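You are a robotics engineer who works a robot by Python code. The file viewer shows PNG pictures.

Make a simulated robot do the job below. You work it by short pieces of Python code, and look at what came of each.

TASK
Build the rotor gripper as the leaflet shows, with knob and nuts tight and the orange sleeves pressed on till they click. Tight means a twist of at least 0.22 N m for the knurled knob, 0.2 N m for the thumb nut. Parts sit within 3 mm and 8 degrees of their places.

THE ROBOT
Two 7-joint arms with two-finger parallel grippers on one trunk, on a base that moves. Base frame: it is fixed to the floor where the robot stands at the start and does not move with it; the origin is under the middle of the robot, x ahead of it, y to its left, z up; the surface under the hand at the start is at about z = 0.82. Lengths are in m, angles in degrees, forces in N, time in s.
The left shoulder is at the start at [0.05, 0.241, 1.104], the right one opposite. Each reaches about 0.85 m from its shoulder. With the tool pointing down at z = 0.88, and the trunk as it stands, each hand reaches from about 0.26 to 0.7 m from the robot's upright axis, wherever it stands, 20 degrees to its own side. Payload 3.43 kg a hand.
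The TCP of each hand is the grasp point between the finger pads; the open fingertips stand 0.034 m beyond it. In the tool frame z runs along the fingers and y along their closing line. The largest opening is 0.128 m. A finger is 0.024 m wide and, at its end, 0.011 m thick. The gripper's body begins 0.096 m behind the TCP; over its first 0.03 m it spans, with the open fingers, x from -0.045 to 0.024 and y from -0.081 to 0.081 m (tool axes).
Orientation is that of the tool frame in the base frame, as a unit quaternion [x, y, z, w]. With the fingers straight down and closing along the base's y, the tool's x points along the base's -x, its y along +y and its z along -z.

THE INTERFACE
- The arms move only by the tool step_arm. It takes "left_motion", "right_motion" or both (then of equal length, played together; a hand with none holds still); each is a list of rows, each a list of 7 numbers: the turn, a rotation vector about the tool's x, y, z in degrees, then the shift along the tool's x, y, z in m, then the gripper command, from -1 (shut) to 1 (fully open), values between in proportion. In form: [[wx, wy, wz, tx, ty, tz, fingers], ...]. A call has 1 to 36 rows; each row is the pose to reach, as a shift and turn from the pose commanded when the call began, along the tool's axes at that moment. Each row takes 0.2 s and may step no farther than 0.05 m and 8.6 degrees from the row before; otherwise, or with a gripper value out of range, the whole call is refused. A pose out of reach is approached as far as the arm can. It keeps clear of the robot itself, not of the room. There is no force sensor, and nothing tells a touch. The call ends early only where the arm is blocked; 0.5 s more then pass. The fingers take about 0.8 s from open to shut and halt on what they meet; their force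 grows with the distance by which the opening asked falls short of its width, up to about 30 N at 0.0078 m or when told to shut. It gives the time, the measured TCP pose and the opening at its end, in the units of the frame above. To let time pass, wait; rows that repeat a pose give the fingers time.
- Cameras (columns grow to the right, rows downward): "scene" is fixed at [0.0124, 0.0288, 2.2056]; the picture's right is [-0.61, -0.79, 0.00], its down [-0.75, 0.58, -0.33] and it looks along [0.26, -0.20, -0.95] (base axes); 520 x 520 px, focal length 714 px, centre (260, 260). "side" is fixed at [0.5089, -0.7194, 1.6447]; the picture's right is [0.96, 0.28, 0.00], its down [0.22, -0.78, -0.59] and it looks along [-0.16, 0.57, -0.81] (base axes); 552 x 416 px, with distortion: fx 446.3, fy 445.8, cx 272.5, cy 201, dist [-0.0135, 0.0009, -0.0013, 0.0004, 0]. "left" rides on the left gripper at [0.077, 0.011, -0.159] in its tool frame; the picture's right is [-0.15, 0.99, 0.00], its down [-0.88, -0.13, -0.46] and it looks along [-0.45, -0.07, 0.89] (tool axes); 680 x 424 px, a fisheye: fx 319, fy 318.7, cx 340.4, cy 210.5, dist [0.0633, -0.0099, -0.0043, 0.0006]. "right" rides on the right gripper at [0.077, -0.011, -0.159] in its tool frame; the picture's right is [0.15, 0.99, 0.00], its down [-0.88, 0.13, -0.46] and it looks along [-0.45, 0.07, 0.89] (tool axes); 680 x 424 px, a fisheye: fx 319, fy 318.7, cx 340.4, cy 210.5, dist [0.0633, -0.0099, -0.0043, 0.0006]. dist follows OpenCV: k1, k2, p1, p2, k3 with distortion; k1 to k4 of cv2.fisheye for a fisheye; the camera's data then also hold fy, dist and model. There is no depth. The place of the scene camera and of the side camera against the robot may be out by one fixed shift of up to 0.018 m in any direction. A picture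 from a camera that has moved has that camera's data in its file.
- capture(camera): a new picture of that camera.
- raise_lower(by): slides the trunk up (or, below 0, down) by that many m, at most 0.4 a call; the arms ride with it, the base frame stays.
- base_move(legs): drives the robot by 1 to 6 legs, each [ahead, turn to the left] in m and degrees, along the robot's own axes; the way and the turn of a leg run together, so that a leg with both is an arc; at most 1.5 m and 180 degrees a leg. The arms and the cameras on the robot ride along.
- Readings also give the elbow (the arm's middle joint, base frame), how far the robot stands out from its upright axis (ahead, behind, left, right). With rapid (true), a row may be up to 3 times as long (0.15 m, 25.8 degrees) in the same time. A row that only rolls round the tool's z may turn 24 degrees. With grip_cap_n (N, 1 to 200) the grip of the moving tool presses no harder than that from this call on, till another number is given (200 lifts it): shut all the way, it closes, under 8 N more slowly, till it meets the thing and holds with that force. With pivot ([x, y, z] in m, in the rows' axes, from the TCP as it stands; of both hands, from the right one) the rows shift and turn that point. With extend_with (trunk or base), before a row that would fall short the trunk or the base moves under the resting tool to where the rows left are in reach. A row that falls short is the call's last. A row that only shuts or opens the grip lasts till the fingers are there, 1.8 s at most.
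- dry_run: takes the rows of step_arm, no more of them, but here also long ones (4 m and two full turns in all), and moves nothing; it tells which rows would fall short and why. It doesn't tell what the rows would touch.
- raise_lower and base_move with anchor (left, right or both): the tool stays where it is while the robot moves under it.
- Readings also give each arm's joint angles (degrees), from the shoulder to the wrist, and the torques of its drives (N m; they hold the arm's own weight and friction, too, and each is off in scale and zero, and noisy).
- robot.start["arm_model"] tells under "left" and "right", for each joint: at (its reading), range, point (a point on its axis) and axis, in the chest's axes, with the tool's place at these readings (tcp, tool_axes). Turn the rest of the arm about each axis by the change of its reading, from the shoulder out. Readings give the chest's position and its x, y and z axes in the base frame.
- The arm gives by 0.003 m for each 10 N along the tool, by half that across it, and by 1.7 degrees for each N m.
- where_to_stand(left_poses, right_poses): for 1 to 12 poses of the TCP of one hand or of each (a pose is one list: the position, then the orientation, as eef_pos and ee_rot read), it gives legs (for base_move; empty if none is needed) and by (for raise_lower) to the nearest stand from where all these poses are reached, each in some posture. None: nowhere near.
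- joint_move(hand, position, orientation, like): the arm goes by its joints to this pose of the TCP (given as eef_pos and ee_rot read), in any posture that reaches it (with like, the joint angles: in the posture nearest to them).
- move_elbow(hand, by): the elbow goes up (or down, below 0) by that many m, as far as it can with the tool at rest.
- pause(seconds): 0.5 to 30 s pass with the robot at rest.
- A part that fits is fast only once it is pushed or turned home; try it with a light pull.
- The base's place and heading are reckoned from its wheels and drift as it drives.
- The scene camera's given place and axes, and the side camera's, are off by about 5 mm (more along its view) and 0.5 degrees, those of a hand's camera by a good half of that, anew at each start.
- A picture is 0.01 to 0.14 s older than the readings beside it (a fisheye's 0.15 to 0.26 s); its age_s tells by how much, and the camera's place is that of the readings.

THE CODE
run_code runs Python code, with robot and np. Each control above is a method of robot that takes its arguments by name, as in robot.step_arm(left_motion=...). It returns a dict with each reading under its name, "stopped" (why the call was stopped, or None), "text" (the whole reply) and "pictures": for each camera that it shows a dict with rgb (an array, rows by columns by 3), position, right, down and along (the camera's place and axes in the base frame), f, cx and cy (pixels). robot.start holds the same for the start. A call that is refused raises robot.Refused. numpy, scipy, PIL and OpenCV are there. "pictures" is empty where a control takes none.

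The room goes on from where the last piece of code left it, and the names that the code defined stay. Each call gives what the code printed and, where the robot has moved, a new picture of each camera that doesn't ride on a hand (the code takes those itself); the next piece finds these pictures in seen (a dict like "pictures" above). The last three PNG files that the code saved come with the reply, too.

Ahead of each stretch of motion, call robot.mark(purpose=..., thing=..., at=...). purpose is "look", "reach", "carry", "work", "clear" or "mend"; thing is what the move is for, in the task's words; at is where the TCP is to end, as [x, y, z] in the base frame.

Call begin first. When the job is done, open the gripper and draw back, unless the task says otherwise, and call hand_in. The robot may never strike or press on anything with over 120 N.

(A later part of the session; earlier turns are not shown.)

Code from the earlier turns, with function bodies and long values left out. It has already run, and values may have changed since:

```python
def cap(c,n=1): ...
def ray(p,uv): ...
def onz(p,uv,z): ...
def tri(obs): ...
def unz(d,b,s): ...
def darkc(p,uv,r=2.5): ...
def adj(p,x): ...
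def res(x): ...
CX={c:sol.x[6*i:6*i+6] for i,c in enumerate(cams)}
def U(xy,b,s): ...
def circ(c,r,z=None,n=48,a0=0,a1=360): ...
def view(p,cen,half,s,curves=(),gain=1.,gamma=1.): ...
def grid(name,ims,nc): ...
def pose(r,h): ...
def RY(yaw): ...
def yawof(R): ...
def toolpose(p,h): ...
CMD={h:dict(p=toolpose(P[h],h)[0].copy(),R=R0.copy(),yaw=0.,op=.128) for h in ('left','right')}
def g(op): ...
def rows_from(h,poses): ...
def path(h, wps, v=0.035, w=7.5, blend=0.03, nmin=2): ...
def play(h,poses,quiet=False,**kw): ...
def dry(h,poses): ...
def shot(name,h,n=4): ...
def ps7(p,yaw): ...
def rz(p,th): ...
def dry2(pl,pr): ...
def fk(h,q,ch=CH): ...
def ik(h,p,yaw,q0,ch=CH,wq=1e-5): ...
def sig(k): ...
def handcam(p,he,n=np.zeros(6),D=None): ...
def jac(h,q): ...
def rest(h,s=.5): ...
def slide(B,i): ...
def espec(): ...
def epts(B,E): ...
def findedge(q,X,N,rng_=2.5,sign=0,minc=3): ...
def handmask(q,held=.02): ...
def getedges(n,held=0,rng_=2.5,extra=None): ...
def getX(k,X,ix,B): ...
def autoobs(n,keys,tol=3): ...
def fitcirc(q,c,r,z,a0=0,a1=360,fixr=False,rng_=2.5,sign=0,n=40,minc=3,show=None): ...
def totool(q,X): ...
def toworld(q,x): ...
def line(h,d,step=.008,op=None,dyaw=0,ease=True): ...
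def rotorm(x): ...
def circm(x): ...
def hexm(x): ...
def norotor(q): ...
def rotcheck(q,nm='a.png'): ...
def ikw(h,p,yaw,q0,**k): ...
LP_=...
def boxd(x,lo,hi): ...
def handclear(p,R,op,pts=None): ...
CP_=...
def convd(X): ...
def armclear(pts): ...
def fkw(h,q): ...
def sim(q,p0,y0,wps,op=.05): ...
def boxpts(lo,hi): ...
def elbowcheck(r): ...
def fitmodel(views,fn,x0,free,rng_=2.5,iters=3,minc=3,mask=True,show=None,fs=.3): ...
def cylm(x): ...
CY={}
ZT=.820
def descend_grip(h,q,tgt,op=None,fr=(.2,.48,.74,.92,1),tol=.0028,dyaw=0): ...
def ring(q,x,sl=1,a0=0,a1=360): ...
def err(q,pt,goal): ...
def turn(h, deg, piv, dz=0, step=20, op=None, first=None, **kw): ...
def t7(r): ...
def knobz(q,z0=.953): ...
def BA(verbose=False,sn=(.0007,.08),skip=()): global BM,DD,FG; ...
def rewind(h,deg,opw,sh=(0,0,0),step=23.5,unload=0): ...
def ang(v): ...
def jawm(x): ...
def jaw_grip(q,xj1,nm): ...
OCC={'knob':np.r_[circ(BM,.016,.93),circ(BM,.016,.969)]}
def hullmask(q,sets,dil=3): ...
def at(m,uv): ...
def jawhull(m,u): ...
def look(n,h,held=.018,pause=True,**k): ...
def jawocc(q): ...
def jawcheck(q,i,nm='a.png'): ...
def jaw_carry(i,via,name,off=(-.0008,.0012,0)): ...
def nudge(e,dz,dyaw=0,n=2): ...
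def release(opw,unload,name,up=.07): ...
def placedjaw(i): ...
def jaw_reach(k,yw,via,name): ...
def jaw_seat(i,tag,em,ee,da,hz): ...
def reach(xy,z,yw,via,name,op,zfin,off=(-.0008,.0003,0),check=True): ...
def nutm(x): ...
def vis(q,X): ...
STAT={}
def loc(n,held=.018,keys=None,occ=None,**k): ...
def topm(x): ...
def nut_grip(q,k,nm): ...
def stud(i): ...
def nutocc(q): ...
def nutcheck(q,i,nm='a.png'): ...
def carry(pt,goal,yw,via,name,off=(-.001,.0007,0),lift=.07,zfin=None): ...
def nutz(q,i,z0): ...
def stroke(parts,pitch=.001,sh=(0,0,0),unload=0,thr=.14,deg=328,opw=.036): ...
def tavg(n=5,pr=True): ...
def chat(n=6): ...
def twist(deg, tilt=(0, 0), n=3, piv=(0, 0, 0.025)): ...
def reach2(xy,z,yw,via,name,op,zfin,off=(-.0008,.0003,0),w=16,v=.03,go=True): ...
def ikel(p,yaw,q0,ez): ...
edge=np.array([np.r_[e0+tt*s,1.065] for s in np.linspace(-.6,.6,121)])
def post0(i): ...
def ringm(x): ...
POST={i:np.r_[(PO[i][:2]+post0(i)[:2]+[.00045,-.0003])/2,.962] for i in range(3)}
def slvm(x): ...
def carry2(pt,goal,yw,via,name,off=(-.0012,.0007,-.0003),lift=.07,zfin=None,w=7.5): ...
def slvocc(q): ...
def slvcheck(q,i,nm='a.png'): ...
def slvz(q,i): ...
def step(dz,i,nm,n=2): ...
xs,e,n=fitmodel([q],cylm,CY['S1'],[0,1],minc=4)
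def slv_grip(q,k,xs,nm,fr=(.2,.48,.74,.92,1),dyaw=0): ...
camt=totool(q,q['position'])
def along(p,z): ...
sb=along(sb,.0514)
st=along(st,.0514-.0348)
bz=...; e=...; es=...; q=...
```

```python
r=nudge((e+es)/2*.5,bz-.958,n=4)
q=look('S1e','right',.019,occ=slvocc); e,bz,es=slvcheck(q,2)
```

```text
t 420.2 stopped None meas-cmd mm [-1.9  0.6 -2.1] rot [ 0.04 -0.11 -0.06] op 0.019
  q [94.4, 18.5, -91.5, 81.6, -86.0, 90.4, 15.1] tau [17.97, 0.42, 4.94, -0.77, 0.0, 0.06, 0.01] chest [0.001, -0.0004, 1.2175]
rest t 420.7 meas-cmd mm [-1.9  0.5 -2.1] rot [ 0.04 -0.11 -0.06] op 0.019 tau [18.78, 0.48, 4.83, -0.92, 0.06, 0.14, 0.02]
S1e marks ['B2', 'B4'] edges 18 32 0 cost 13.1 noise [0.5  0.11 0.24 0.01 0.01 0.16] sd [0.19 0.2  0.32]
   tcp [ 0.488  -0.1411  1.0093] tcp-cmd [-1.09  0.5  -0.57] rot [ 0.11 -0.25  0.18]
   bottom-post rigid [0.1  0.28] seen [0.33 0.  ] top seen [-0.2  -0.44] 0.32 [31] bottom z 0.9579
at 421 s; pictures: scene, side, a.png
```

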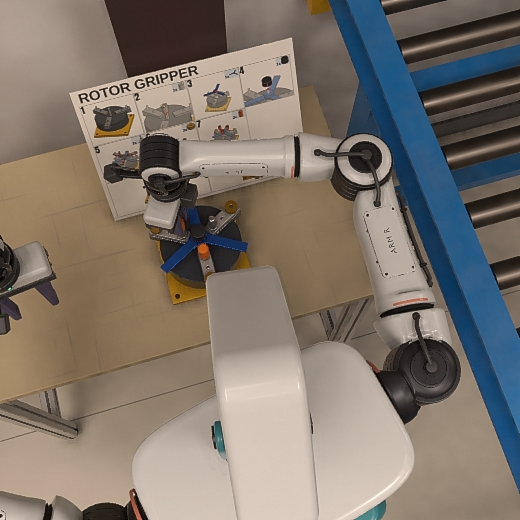

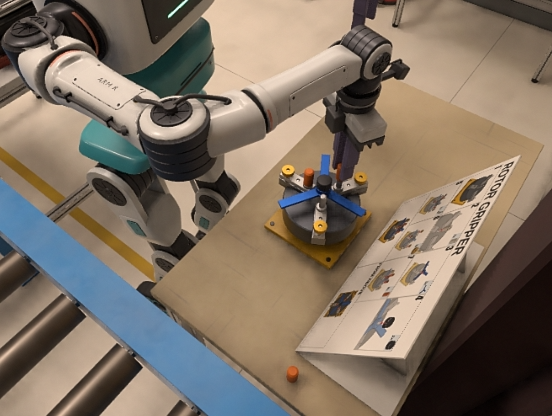

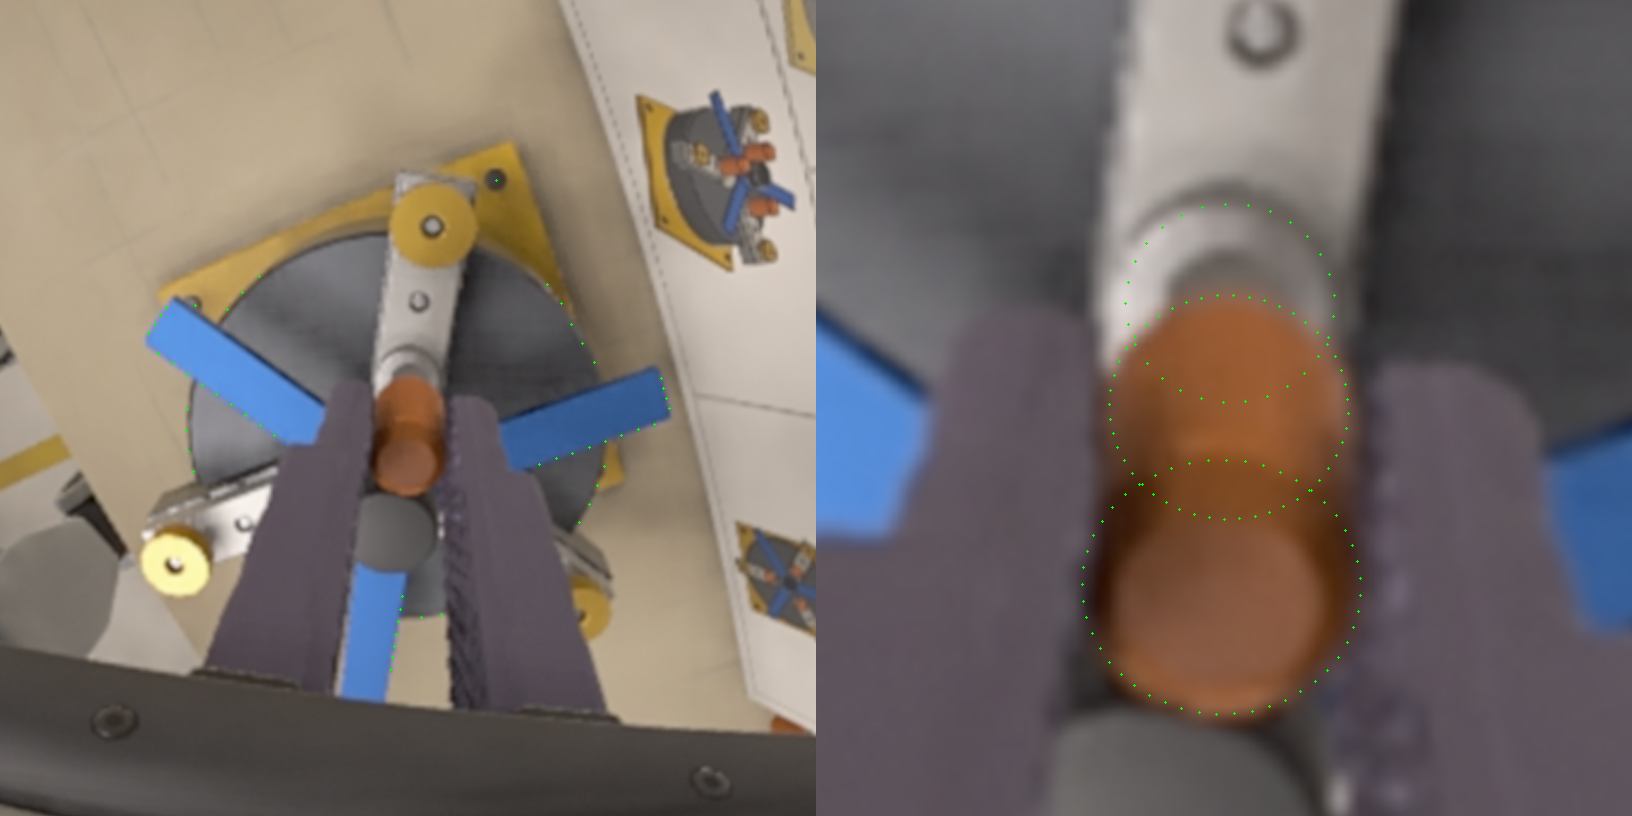

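```python
def press_home(i,tag,bz):
    robot.mark(purpose='work',thing='orange sleeve',at=[*map(float,CMD['right']['p'][:2]),.981])
    q=step(bz-.933,i,tag+'1',n=6)
    if q['tp'][2]-CMD['right']['p'][2]>.0025: return q,False
    q=step(.003+.0098,i,tag+'2',n=5)
    return q,True
q,ok=press_home(2,'S1f',bz)
e,bz,es=slvcheck(q,2)
```

```text
S1f1 cmd z 0.985 read 0.9853 0.9852 tcp 0.985 give 0.03 bottom 0.9336 seen (np.float64(0.9342), 0.4, [22]) tau1 18.54 18.88 None
S1f2 cmd z 0.9722 read 0.9816 0.9816 tcp 0.9824 give 10.21 bottom 0.931 seen (np.float64(0.9318), 0.37, [26]) tau1 7.65 8.74 None
   bottom-post rigid [-0.07  0.56] seen [-0.54  1.27] top seen [-0.5  -0.21] 0.49 [25] bottom z 0.931
at 424 s; pictures: scene, side, a.png
```

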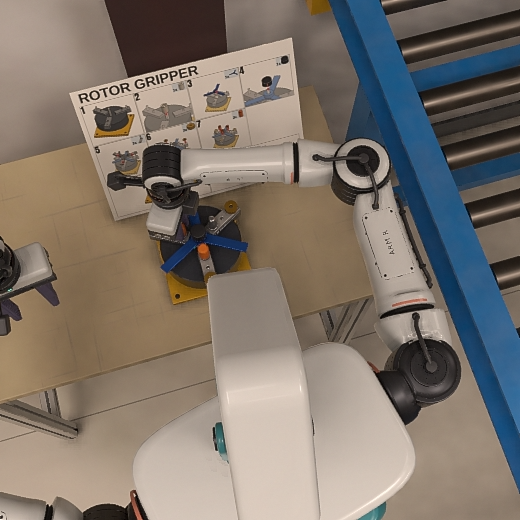

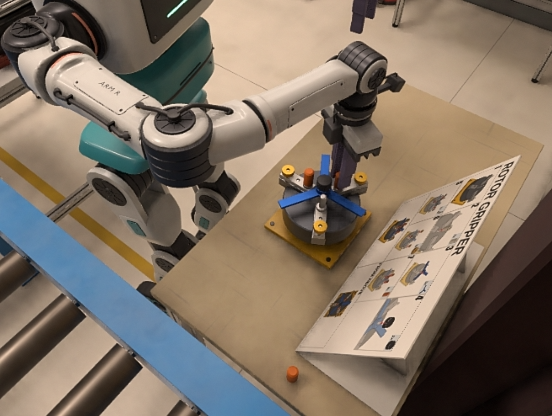

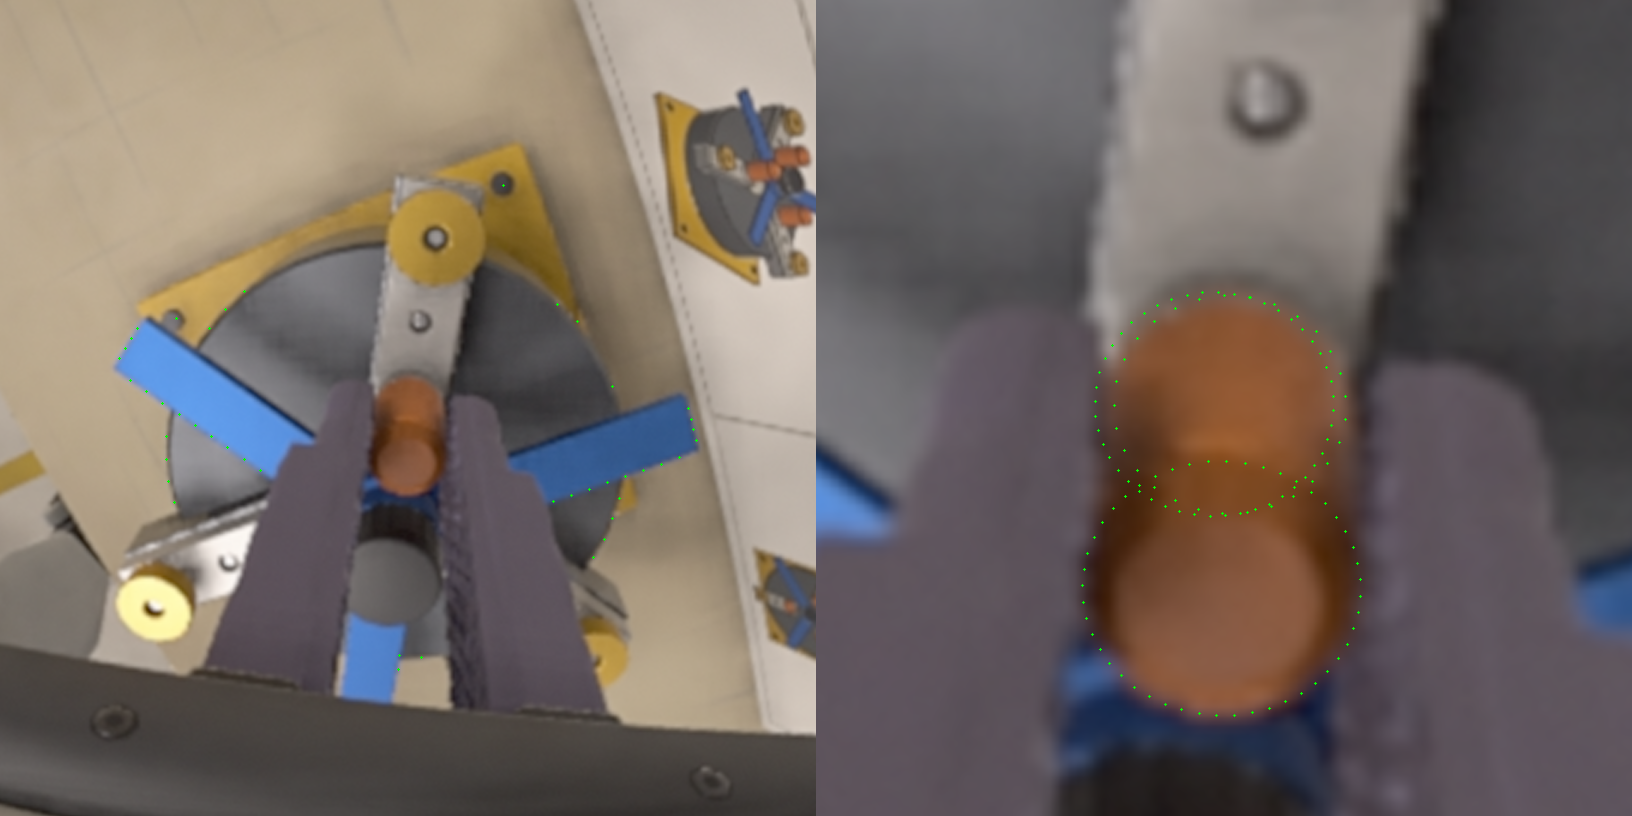

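```python
c=CMD['right']; zc=q['tp'][2]
q=step(-(zc+.0028-c['p'][2]),2,'S1g',n=4)
```

```text
S1g cmd z 0.9852 read 0.9817 0.9817 tcp 0.9824 give -2.78 bottom 0.931 seen (np.float64(0.9317), 0.45, [27]) tau1 20.77 20.92 None
at 426 s; pictures: scene, side
```

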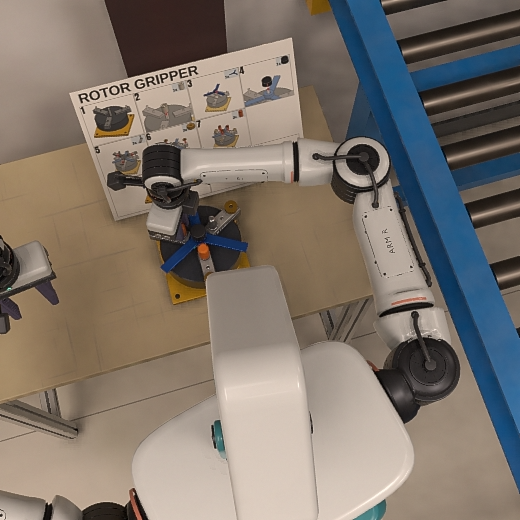

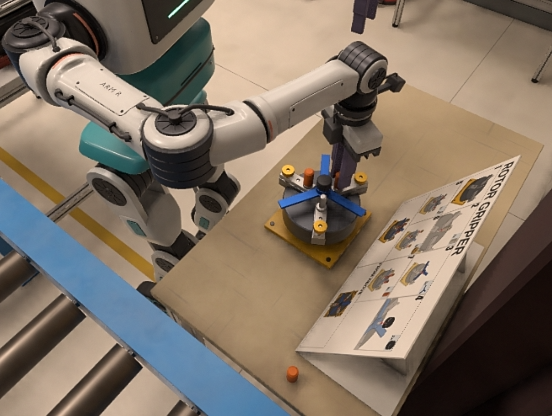

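```python
r=release(.032,-.0025,'orange sleeve',up=.05)
OCC['slv2']=np.r_[circ(POST[2],.0105,.929,n=16),circ(POST[2],.0105,.968,n=16)]
S=adj(cap('side',3),CX['side']); C=adj(cap('scene',3),CX['scene'])
print(LP_.shape,LP_.min(0),LP_.max(0))
sel=LP_[LP_[:,1]<-.36]
grid('a.png',[view(S,np.array([.55,-.46,.92]),110,4.3,[sel[::2],edge]),view(C,np.array([.55,-.46,.92]),100,4.73,[sel[::2],edge])],2)
for y in (-111,-116,-121): 
    for z in (.8718,.905,.95,1.0): print(y,z,handclear(np.r_[CY['S3'][:2],z],RY(y),.036),handclear(np.r_[CY['S3'][:2],z],RY(y),.036,CP_).min())
```

```text
(5185, 3) [ 0.4814 -0.5103  0.8254] [ 0.7729 -0.063   1.0854]
-111 0.8718 [29. 28. 27. 34. 15. 45. 57. 36.] 34.0
-111 0.905 [27. 34. 27. 46. 15. 55. 74. 53.] 34.0
-111 0.95 [27. 50. 27. 65. 26. 73. 96. 75.] 34.0
-111 1.0 [ 37.  73.  40.  89.  49.  95. 121. 102.] 46.0
-116 0.8718 [31. 26. 29. 32. 20. 48. 50. 33.] 31.0
-116 0.905 [29. 32. 29. 44. 22. 57. 66. 49.] 31.0
-116 0.95 [30. 49. 31. 64. 30. 74. 89. 72.] 31.0
-116 1.0 [ 38.  71.  42.  87.  50.  96. 114.  99.] 44.0
-121 0.8718 [33. 24. 31. 31. 25. 51. 42. 29.] 29.0
-121 0.905 [31. 30. 31. 43. 28. 60. 58. 46.] 29.0
-121 0.95 [32. 47. 35. 62. 35. 76. 81. 69.] 29.0
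-121 1.0 [ 40.  70.  45.  86.  53.  98. 106.  96.] 42.0
at 428 s; pictures: scene, side, a.png
```

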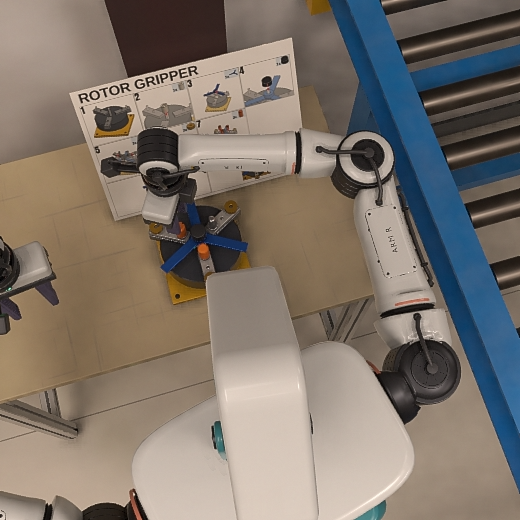

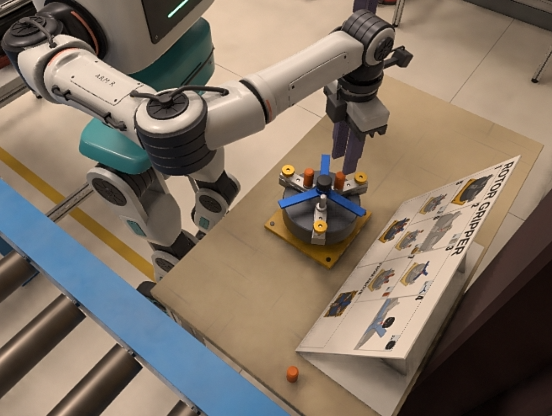

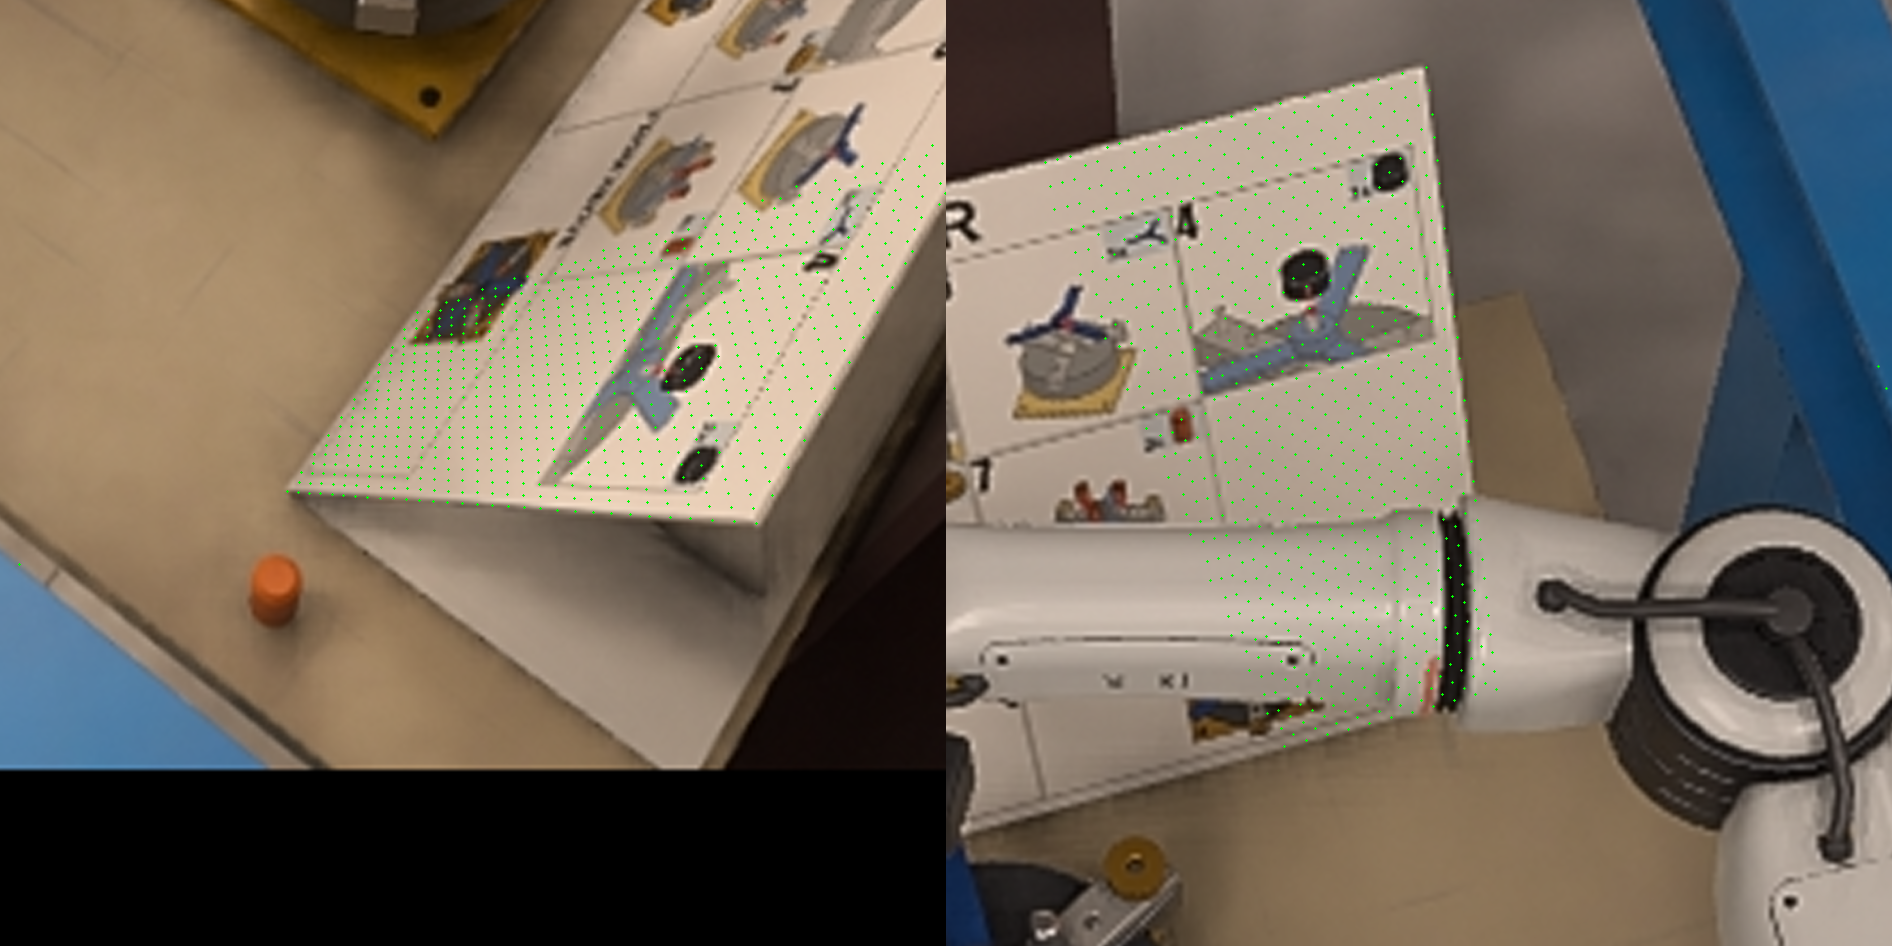

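```python
def boxpts(a,b,n=7):
    a=np.array(a);b=np.array(b);P=[]
    for ax_ in range(3):
        o=[k for k in range(3) if k!=ax_]
        for u in (0,1):
            for v in (0,1):
                for t in np.linspace(0,1,n):
                    p=a.copy(); p[ax_]=a[ax_]+(b-a)[ax_]*t; p[o[0]]=(a,b)[u][o[0]]; p[o[1]]=(a,b)[v][o[1]]; P.append(p)
    return np.array(P)
c=CMD['right']; B=[([-.024,-.081,-.15],[.024,.081,-.096]),([-.06,-.035,-.18],[0,.035,-.096]),([.03,-.04,-.2],[.105,.02,-.14])]
cur=[c['p']+boxpts(*b,n=14)@c['R'].T for b in B]
grid('a.png',[view(S,c['p']+[0,0,.14],70,6.7,cur,gamma=.7),view(C,c['p']+[0,0,.14],70,6.7,cur,gamma=.7)],2)
```

```text
at 428 s; pictures: a.png
```

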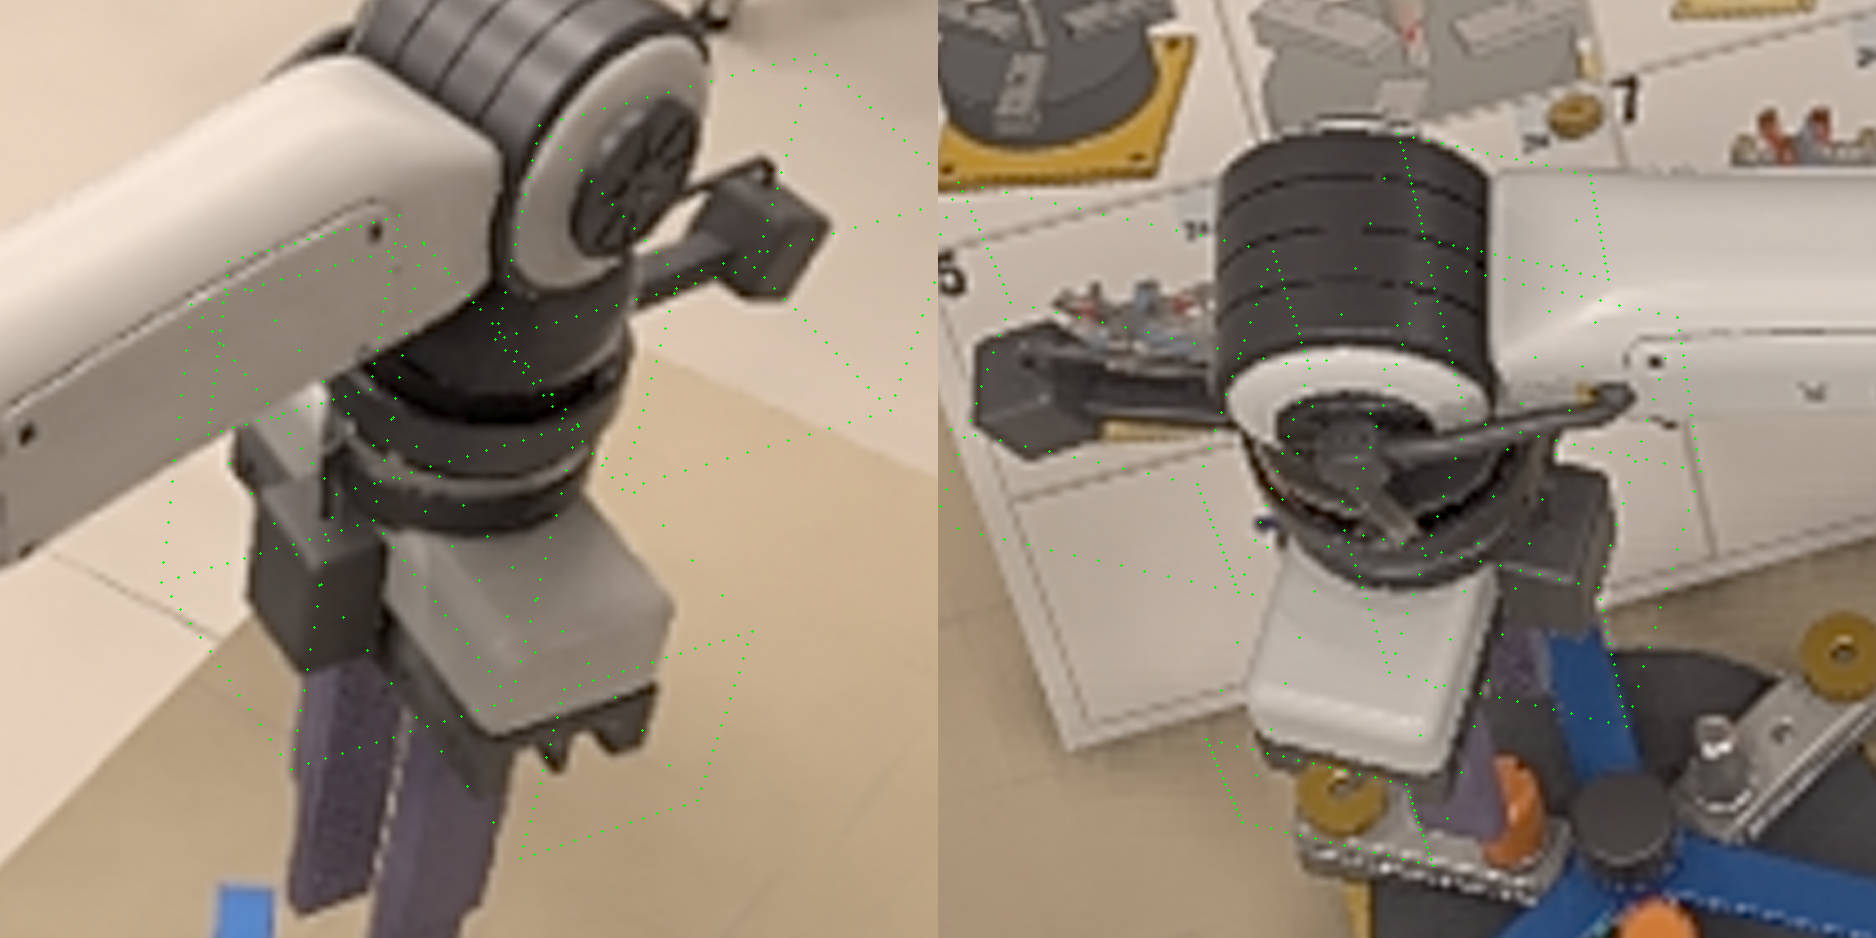

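```python
via=[((.465,-.30,1.04),.6),((.472,-.47,1.03),1)]
ps=reach2(CY['S3'],.905,-118,via,'orange sleeve',.036,.8718,w=7.5,v=.035,go=False)
if min(handclear(p,RY(y),o).min() for p,y,o in ps)>20:
    r=play('right',ps); elbowcheck(r)
    q=look('S3a','right',.02)
    xs,e,n=fitmodel([q],cylm,np.r_[CY['S3'][:2],.8548,.82,.0097],[0,1],minc=4); print(xs,e,n,xs[:2]-q['tp'][:2])
    qq,er=ikw('right',np.r_[xs[:2],.8715],-118,r['right_joint angles']); x_,R_,pts,_=fkw('right',qq); print(np.round(pts[3],3),armclear(pts))
    grid('a.png',[view(q,xs[:3],220,2.2,[onz(q,q['used'],.9)] if len(q['used'])>1 else [],gamma=.7),view(q,xs[:3]-[0,0,.015],40,12.1,[cylm(xs)[0]],gamma=.7)],2)
```

```text
18 leaf 24.0 conv 30.0
every row is in reach
t 432.4 stopped None meas-cmd mm [-1.8 -0.  -1.2] rot [-0.2  -0.12 -0.31] op 0.036
  q [83.6, 49.1, -94.5, 62.0, -89.6, 79.6, -57.8] tau [17.33, 1.09, 3.96, -0.58, 0.06, 0.16, 0.01] chest [-0.0001, 0.001, 1.2175]
elbow [0.1882, -0.5008, 1.1932] arm clear [67. 53.] hand conv 30.0 leaf 25.0
rest t 432.9 meas-cmd mm [-1.9 -0.  -0.8] rot [-0.2  -0.12 -0.31] op 0.036 tau [18.17, 0.92, 4.13, -0.26, 0.07, 0.12, 0.02]
S3a marks [] edges 0 0 0 cost 0.0 noise [0. 0. 0. 0. 0. 0.] sd [1.2 1.2 1.2]
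   tcp [ 0.4862 -0.4988  0.9053] tcp-cmd [-1.8   1.88  0.29] rot [-0.18 -0.3  -0.35]
[ 0.4863 -0.4981  0.8548  0.82    0.0097] 0.17 [48] [0.0001 0.0006]
[ 0.195 -0.493  1.181] [51. 31.]
at 433 s; pictures: scene, side, a.png
```

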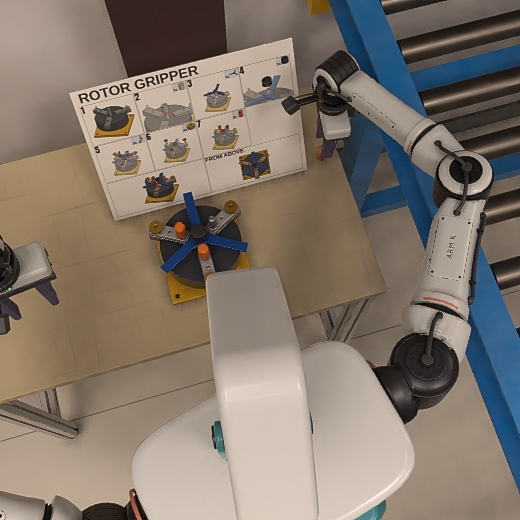

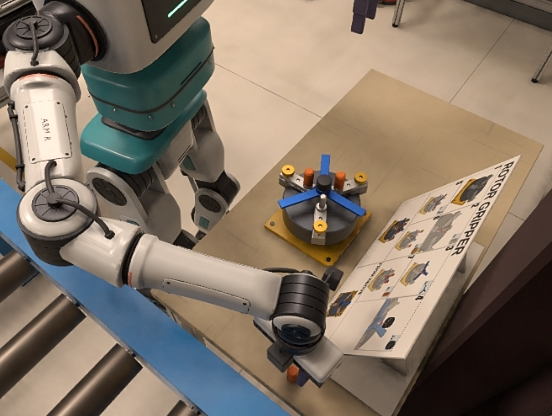

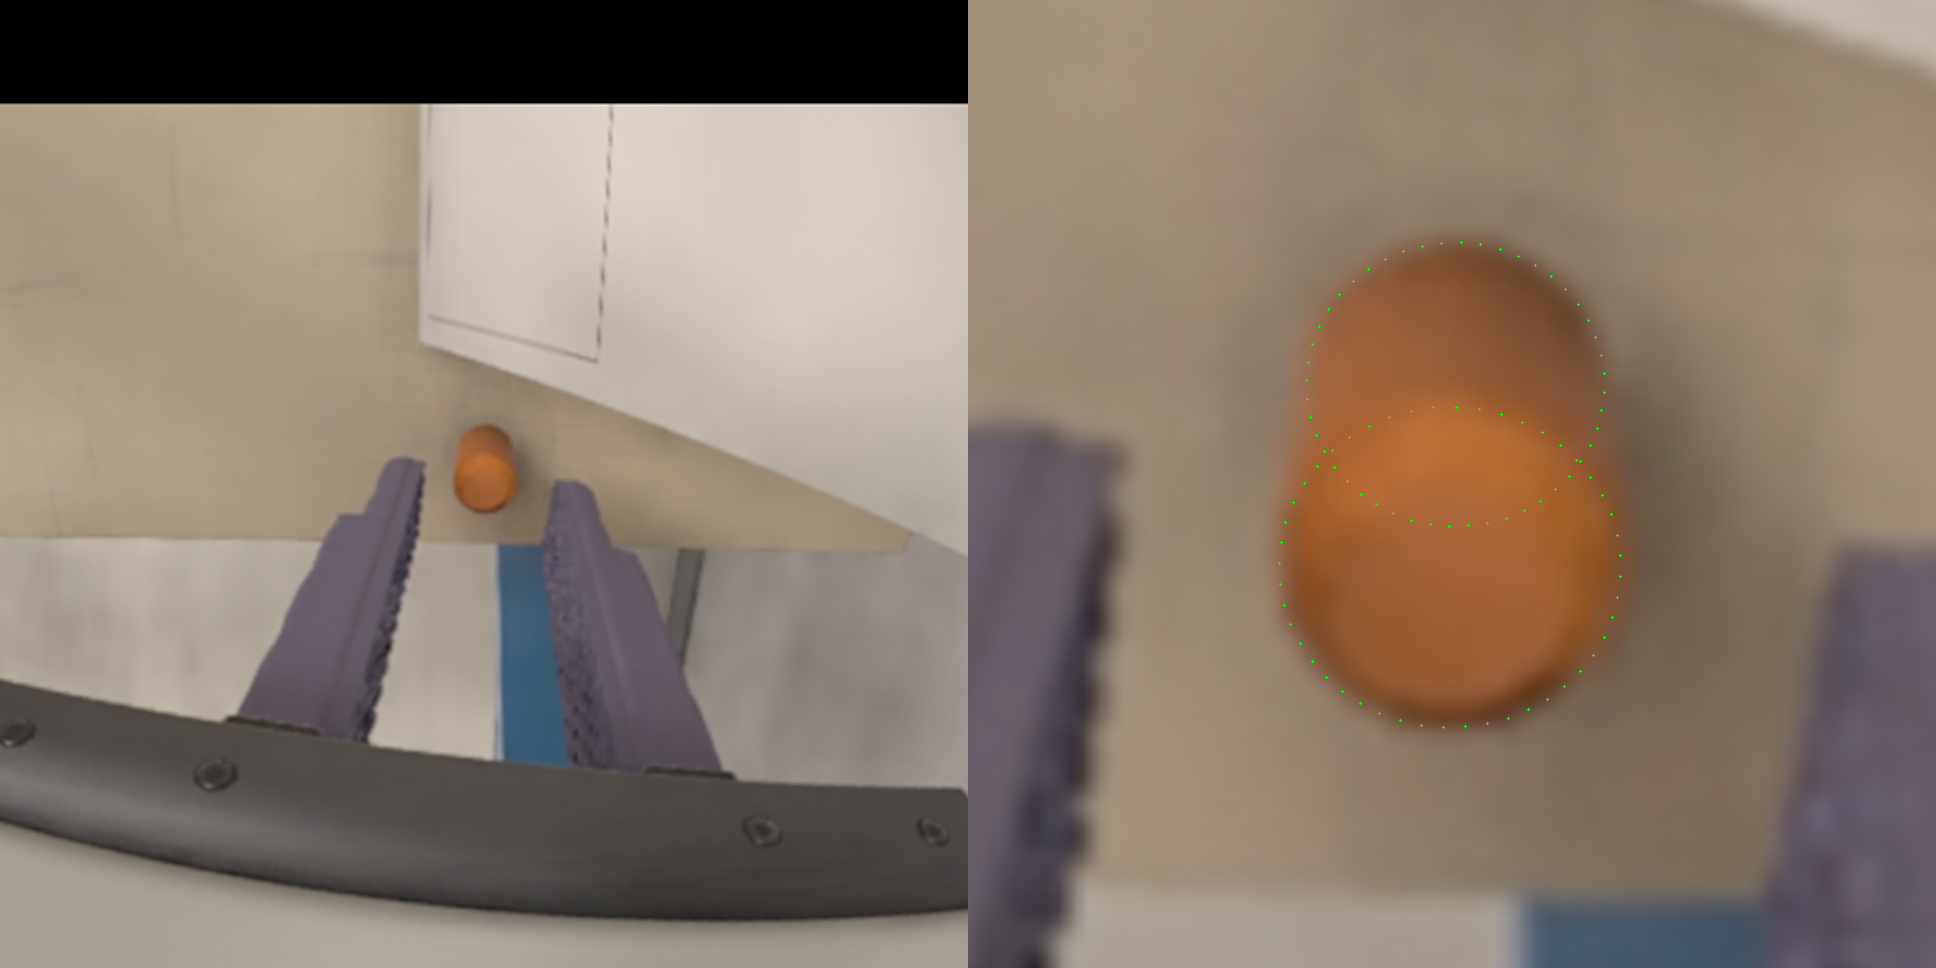

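```python
q,sb,st=slv_grip(q,'S3',xs,'S3b'); print(CMD['right']['p'])
```

```text
t 434.3 stopped None meas-cmd mm [-2.2  2.1 -2.4] rot [-0.2  -0.12 -0.31] op 0.036
  q [79.9, 47.6, -94.8, 59.7, -90.0, 75.8, -58.5] tau [17.12, 1.03, 3.81, -0.63, 0.03, 0.07, 0.03] chest [-0.0001, 0.0011, 1.2175]
t 435.1 stopped None meas-cmd mm [-2.2  2.1 -2.5] rot [-0.2  -0.12 -0.31] op 0.0189
  q [79.9, 47.6, -94.8, 59.7, -90.0, 75.7, -58.5] tau [17.44, 1.06, 4.16, -0.34, 0.09, 0.13, -0.04] chest [-0.0001, 0.0011, 1.2175]
elbow [0.1917, -0.4941, 1.1784] arm clear [52. 31.] hand conv 32.0 leaf 21.0
rest t 435.6 meas-cmd mm [-2.2  2.1 -2.4] rot [-0.2  -0.12 -0.31] op 0.0189 tau [17.5, 1.2, 3.79, -0.51, 0.08, 0.17, 0.03]
S3b marks [] edges 0 0 0 cost 0.0 noise [0. 0. 0. 0. 0. 0.] sd [1.2 1.2 1.2]
   tcp [ 0.4858 -0.4981  0.87  ] tcp-cmd [-2.2   1.97 -1.5 ] rot [-0.13 -0.32 -0.32]
[ 0.4858 -0.4985  0.82    0.4859 -0.4988] 0.15 [34]
bottom in tool [-0.0005 -0.0001  0.05  ] top [-0.0007  0.0003  0.0152]
[ 0.488  -0.5     0.8715]
at 436 s; pictures: scene, side, a.png
```

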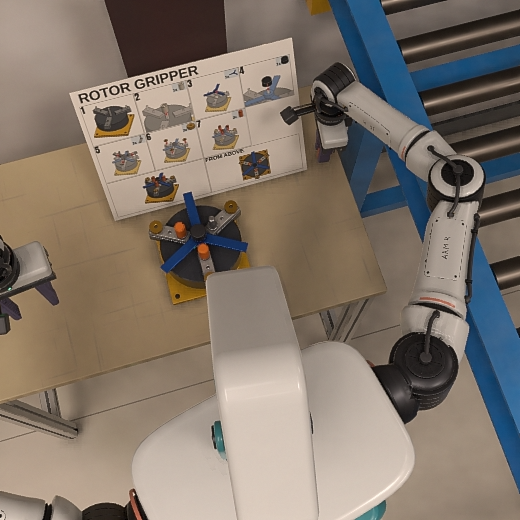

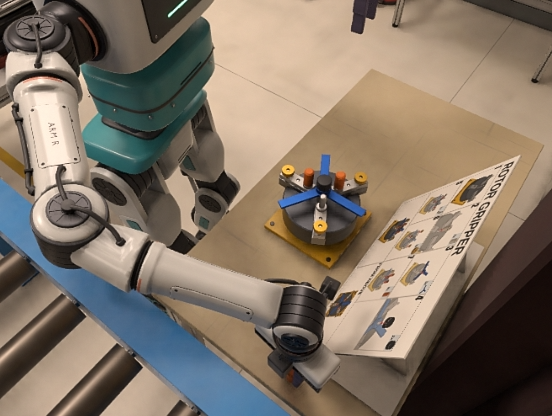

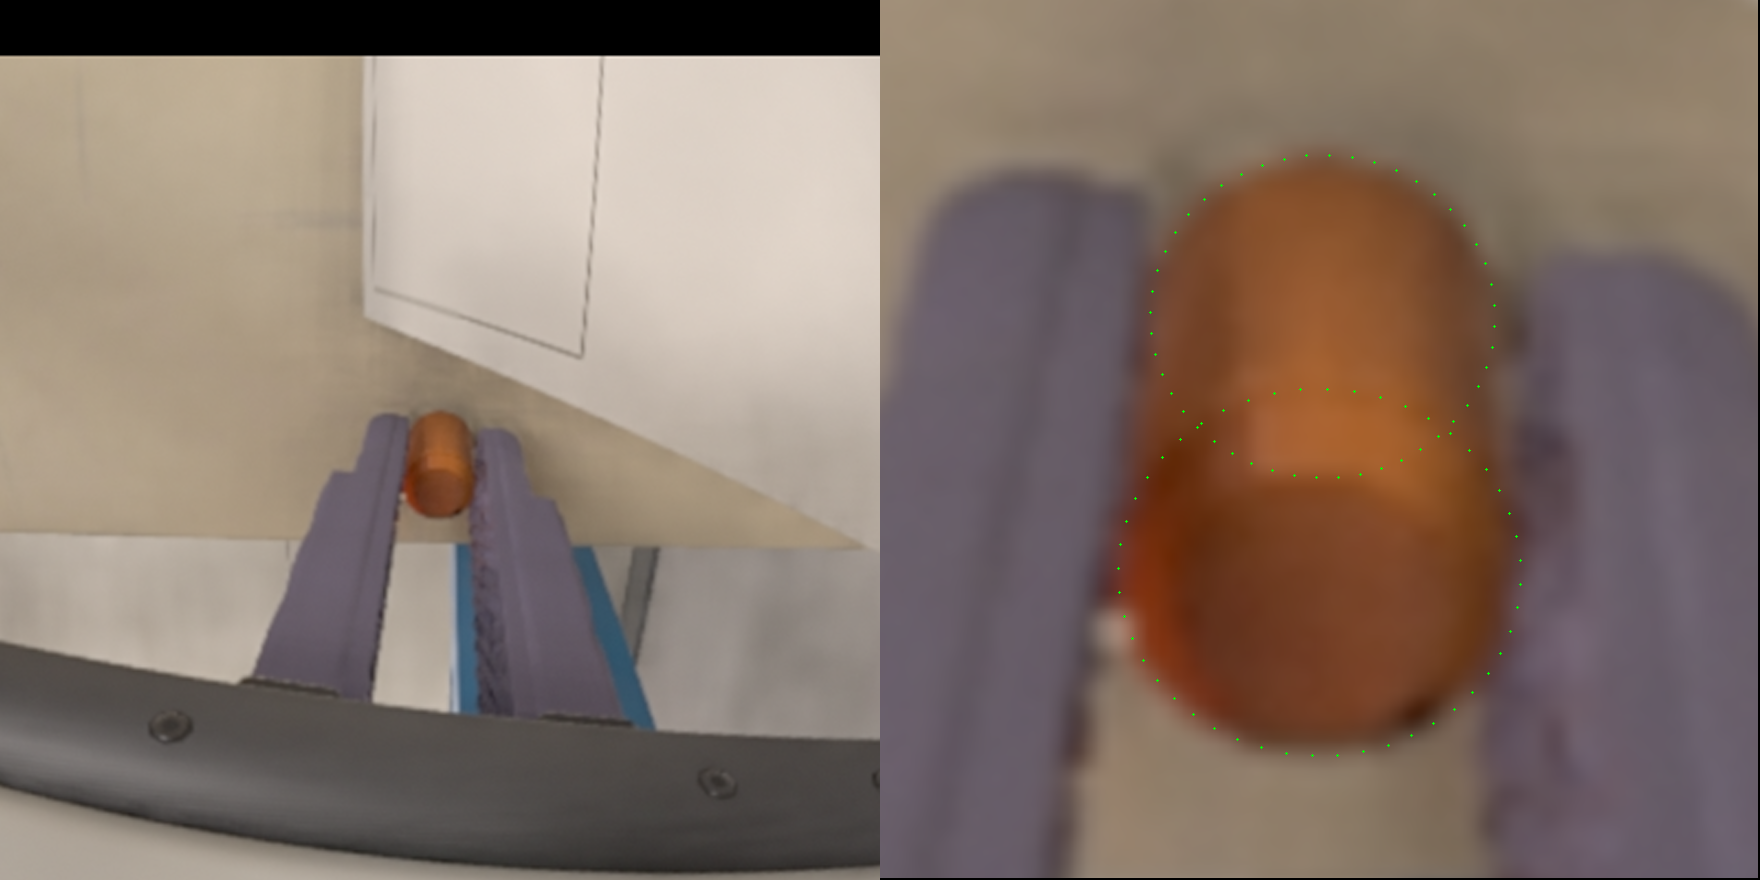

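```python
sb=along(sb,.051); st=along(st,.051-.0348); print(sb,st)
r=carry2(sb,POST[1]+[0,0,.0035],-81.15,[((.47,-.46,1.025),0),((.463,-.29,1.04),.8)],'orange sleeve',lift=.115,zfin=.981,off=(-.0013,.0004,-.0003))
q=look('S3c','right',.019,occ=slvocc); e,bz,es=slvcheck(q,1)
```

```text
[-0.0008 -0.0001  0.051 ] [-0.0011  0.0003  0.0162]
leaf 23.0 conv 31.0
every row is in reach 17
t 439.3 stopped None meas-cmd mm [-1.2  1.1 -0.6] rot [-0.15 -0.17 -0.09] op 0.0189
  q [94.5, 29.3, -90.5, 90.8, -86.3, 91.6, -46.4] tau [17.31, 0.47, 4.99, -0.65, 0.09, 0.07, -0.06] chest [0.0004, -0.0001, 1.2196]
rest t 439.8 meas-cmd mm [-1.4  1.1 -0.5] rot [-0.15 -0.17 -0.09] op 0.0189 tau [17.93, 0.16, 4.76, -0.91, 0.1, 0.18, -0.01]
S3c marks ['B1'] edges 31 53 0 cost 6.9 noise [ 0.57  0.36 -0.53  0.01 -0.04  0.24] sd [0.16 0.17 0.27]
   tcp [ 0.4655 -0.1976  1.0169] tcp-cmd [-0.93  1.28  0.06] rot [-0.01 -0.2   0.11]
   bottom-post rigid [0.55 0.87] seen [0.71 1.04] top seen [0.58 0.55] 0.32 [32] bottom z 0.9659
at 440 s; pictures: scene, side, a.png
```

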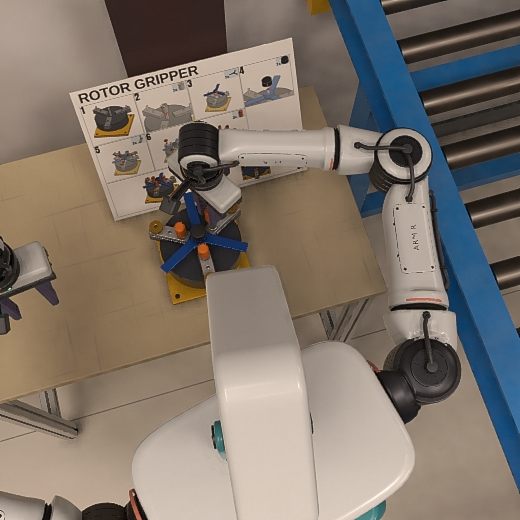

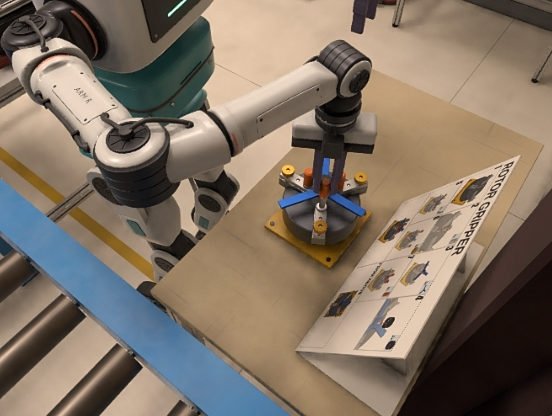

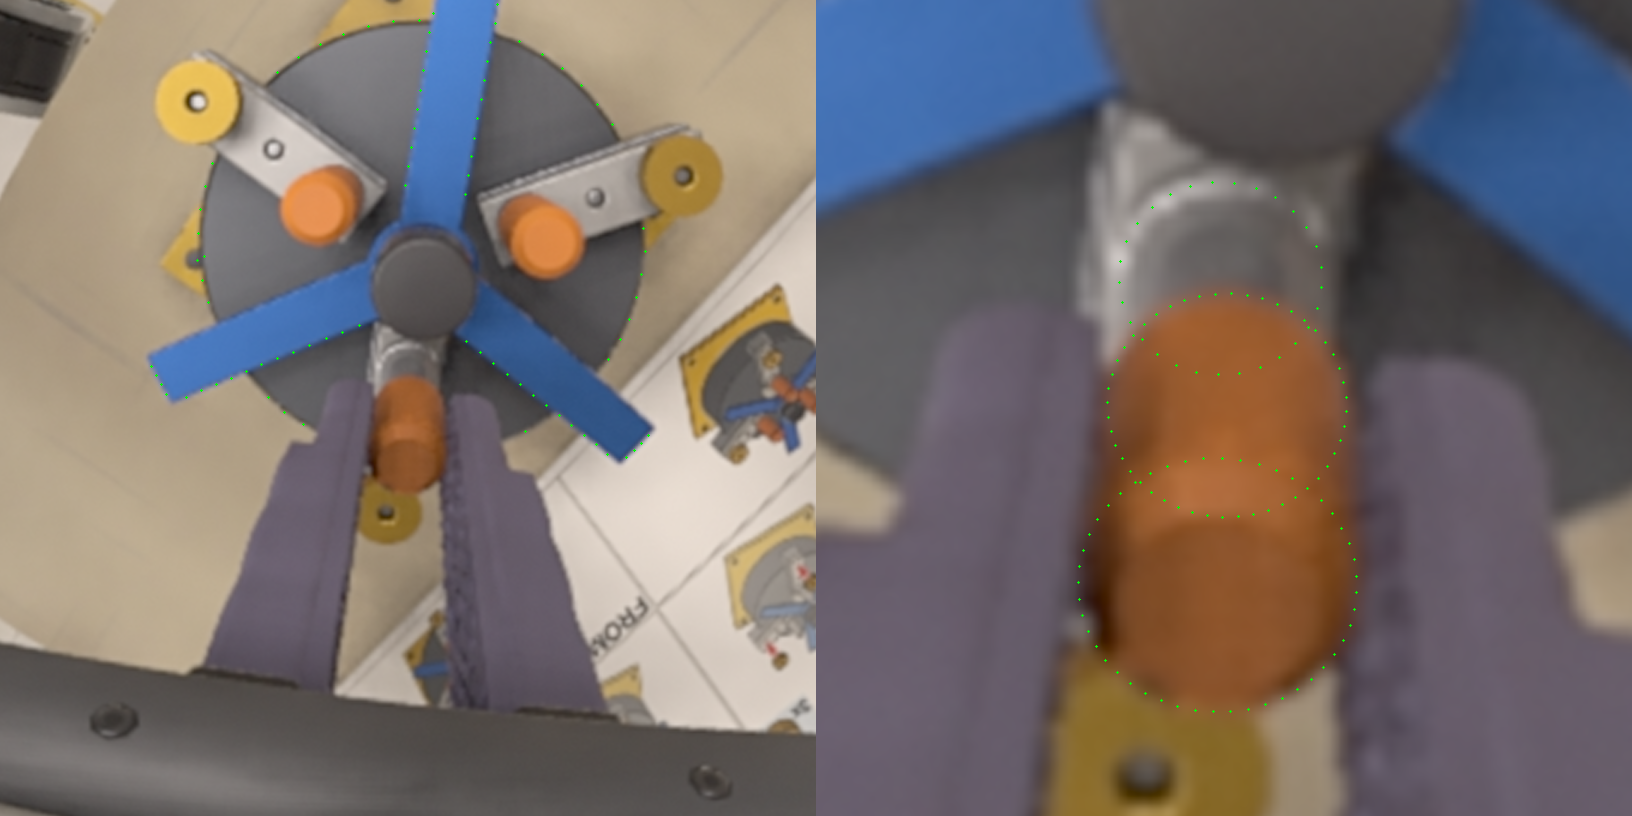

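```python
r=nudge((e+es)/2*[.5,.75],.002,n=1)
q=look('S3d','right',.019,occ=slvocc); e,bz,es=slvcheck(q,1,None)
if np.linalg.norm((e+es)/2)<.0011:
    r=nudge((e+es)/2*.5,bz-.958,n=4)
    q=look('S3e','right',.019,occ=slvocc); e,bz,es=slvcheck(q,1)
```

```text
t 440.4 stopped None meas-cmd mm [-1.7  1.3 -1.2] rot [-0.15 -0.17  0.07] op 0.0189
  q [94.3, 29.5, -90.6, 91.0, -86.5, 91.4, -46.4] tau [16.9, 0.34, 4.87, -0.63, 0.04, 0.05, -0.02] chest [0.0004, -0.0001, 1.2195]
rest t 440.9 meas-cmd mm [-1.7  1.2 -1.2] rot [-0.15 -0.17 -0.09] op 0.0189 tau [17.47, -0.41, 5.12, -0.85, 0.09, 0.11, 0.06]
S3d marks ['B1'] edges 31 52 0 cost 7.5 noise [ 0.42  0.03  0.41  0.02 -0.04  0.18] sd [0.15 0.17 0.27]
   tcp [ 0.4649 -0.1985  1.0145] tcp-cmd [-1.18  1.18 -0.29] rot [-0.01 -0.21  0.1 ]
   bottom-post rigid [-0.    0.06] seen [0.14 0.17] top seen [ 0.09 -0.37] 0.17 [32] bottom z 0.9635
t 442.2 stopped None meas-cmd mm [-2.1  0.7 -1.5] rot [-0.15 -0.17 -0.09] op 0.0189
  q [93.8, 29.6, -90.8, 91.2, -86.9, 90.9, -46.3] tau [16.85, -0.45, 4.54, -0.99, 0.07, 0.16, 0.0] chest [0.0004, 0.0, 1.2195]
rest t 442.7 meas-cmd mm [-2.1  0.7 -1.7] rot [-0.15 -0.17 -0.09] op 0.0189 tau [17.2, -0.27, 4.84, -0.56, 0.14, 0.2, 0.03]
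S3e marks ['B1'] edges 33 52 0 cost 8.4 noise [-0.38  1.48 -0.27  0.03 -0.04  0.14] sd [0.15 0.17 0.26]
   tcp [ 0.4646 -0.1989  1.009 ] tcp-cmd [-1.41  0.82 -0.29] rot [-0.03 -0.28  0.1 ]
   bottom-post rigid [-0.21 -0.38] seen [-0.13 -0.36] top seen [-0.15 -0.78] 0.31 [31] bottom z 0.958
at 443 s; pictures: scene, side, a.png
```

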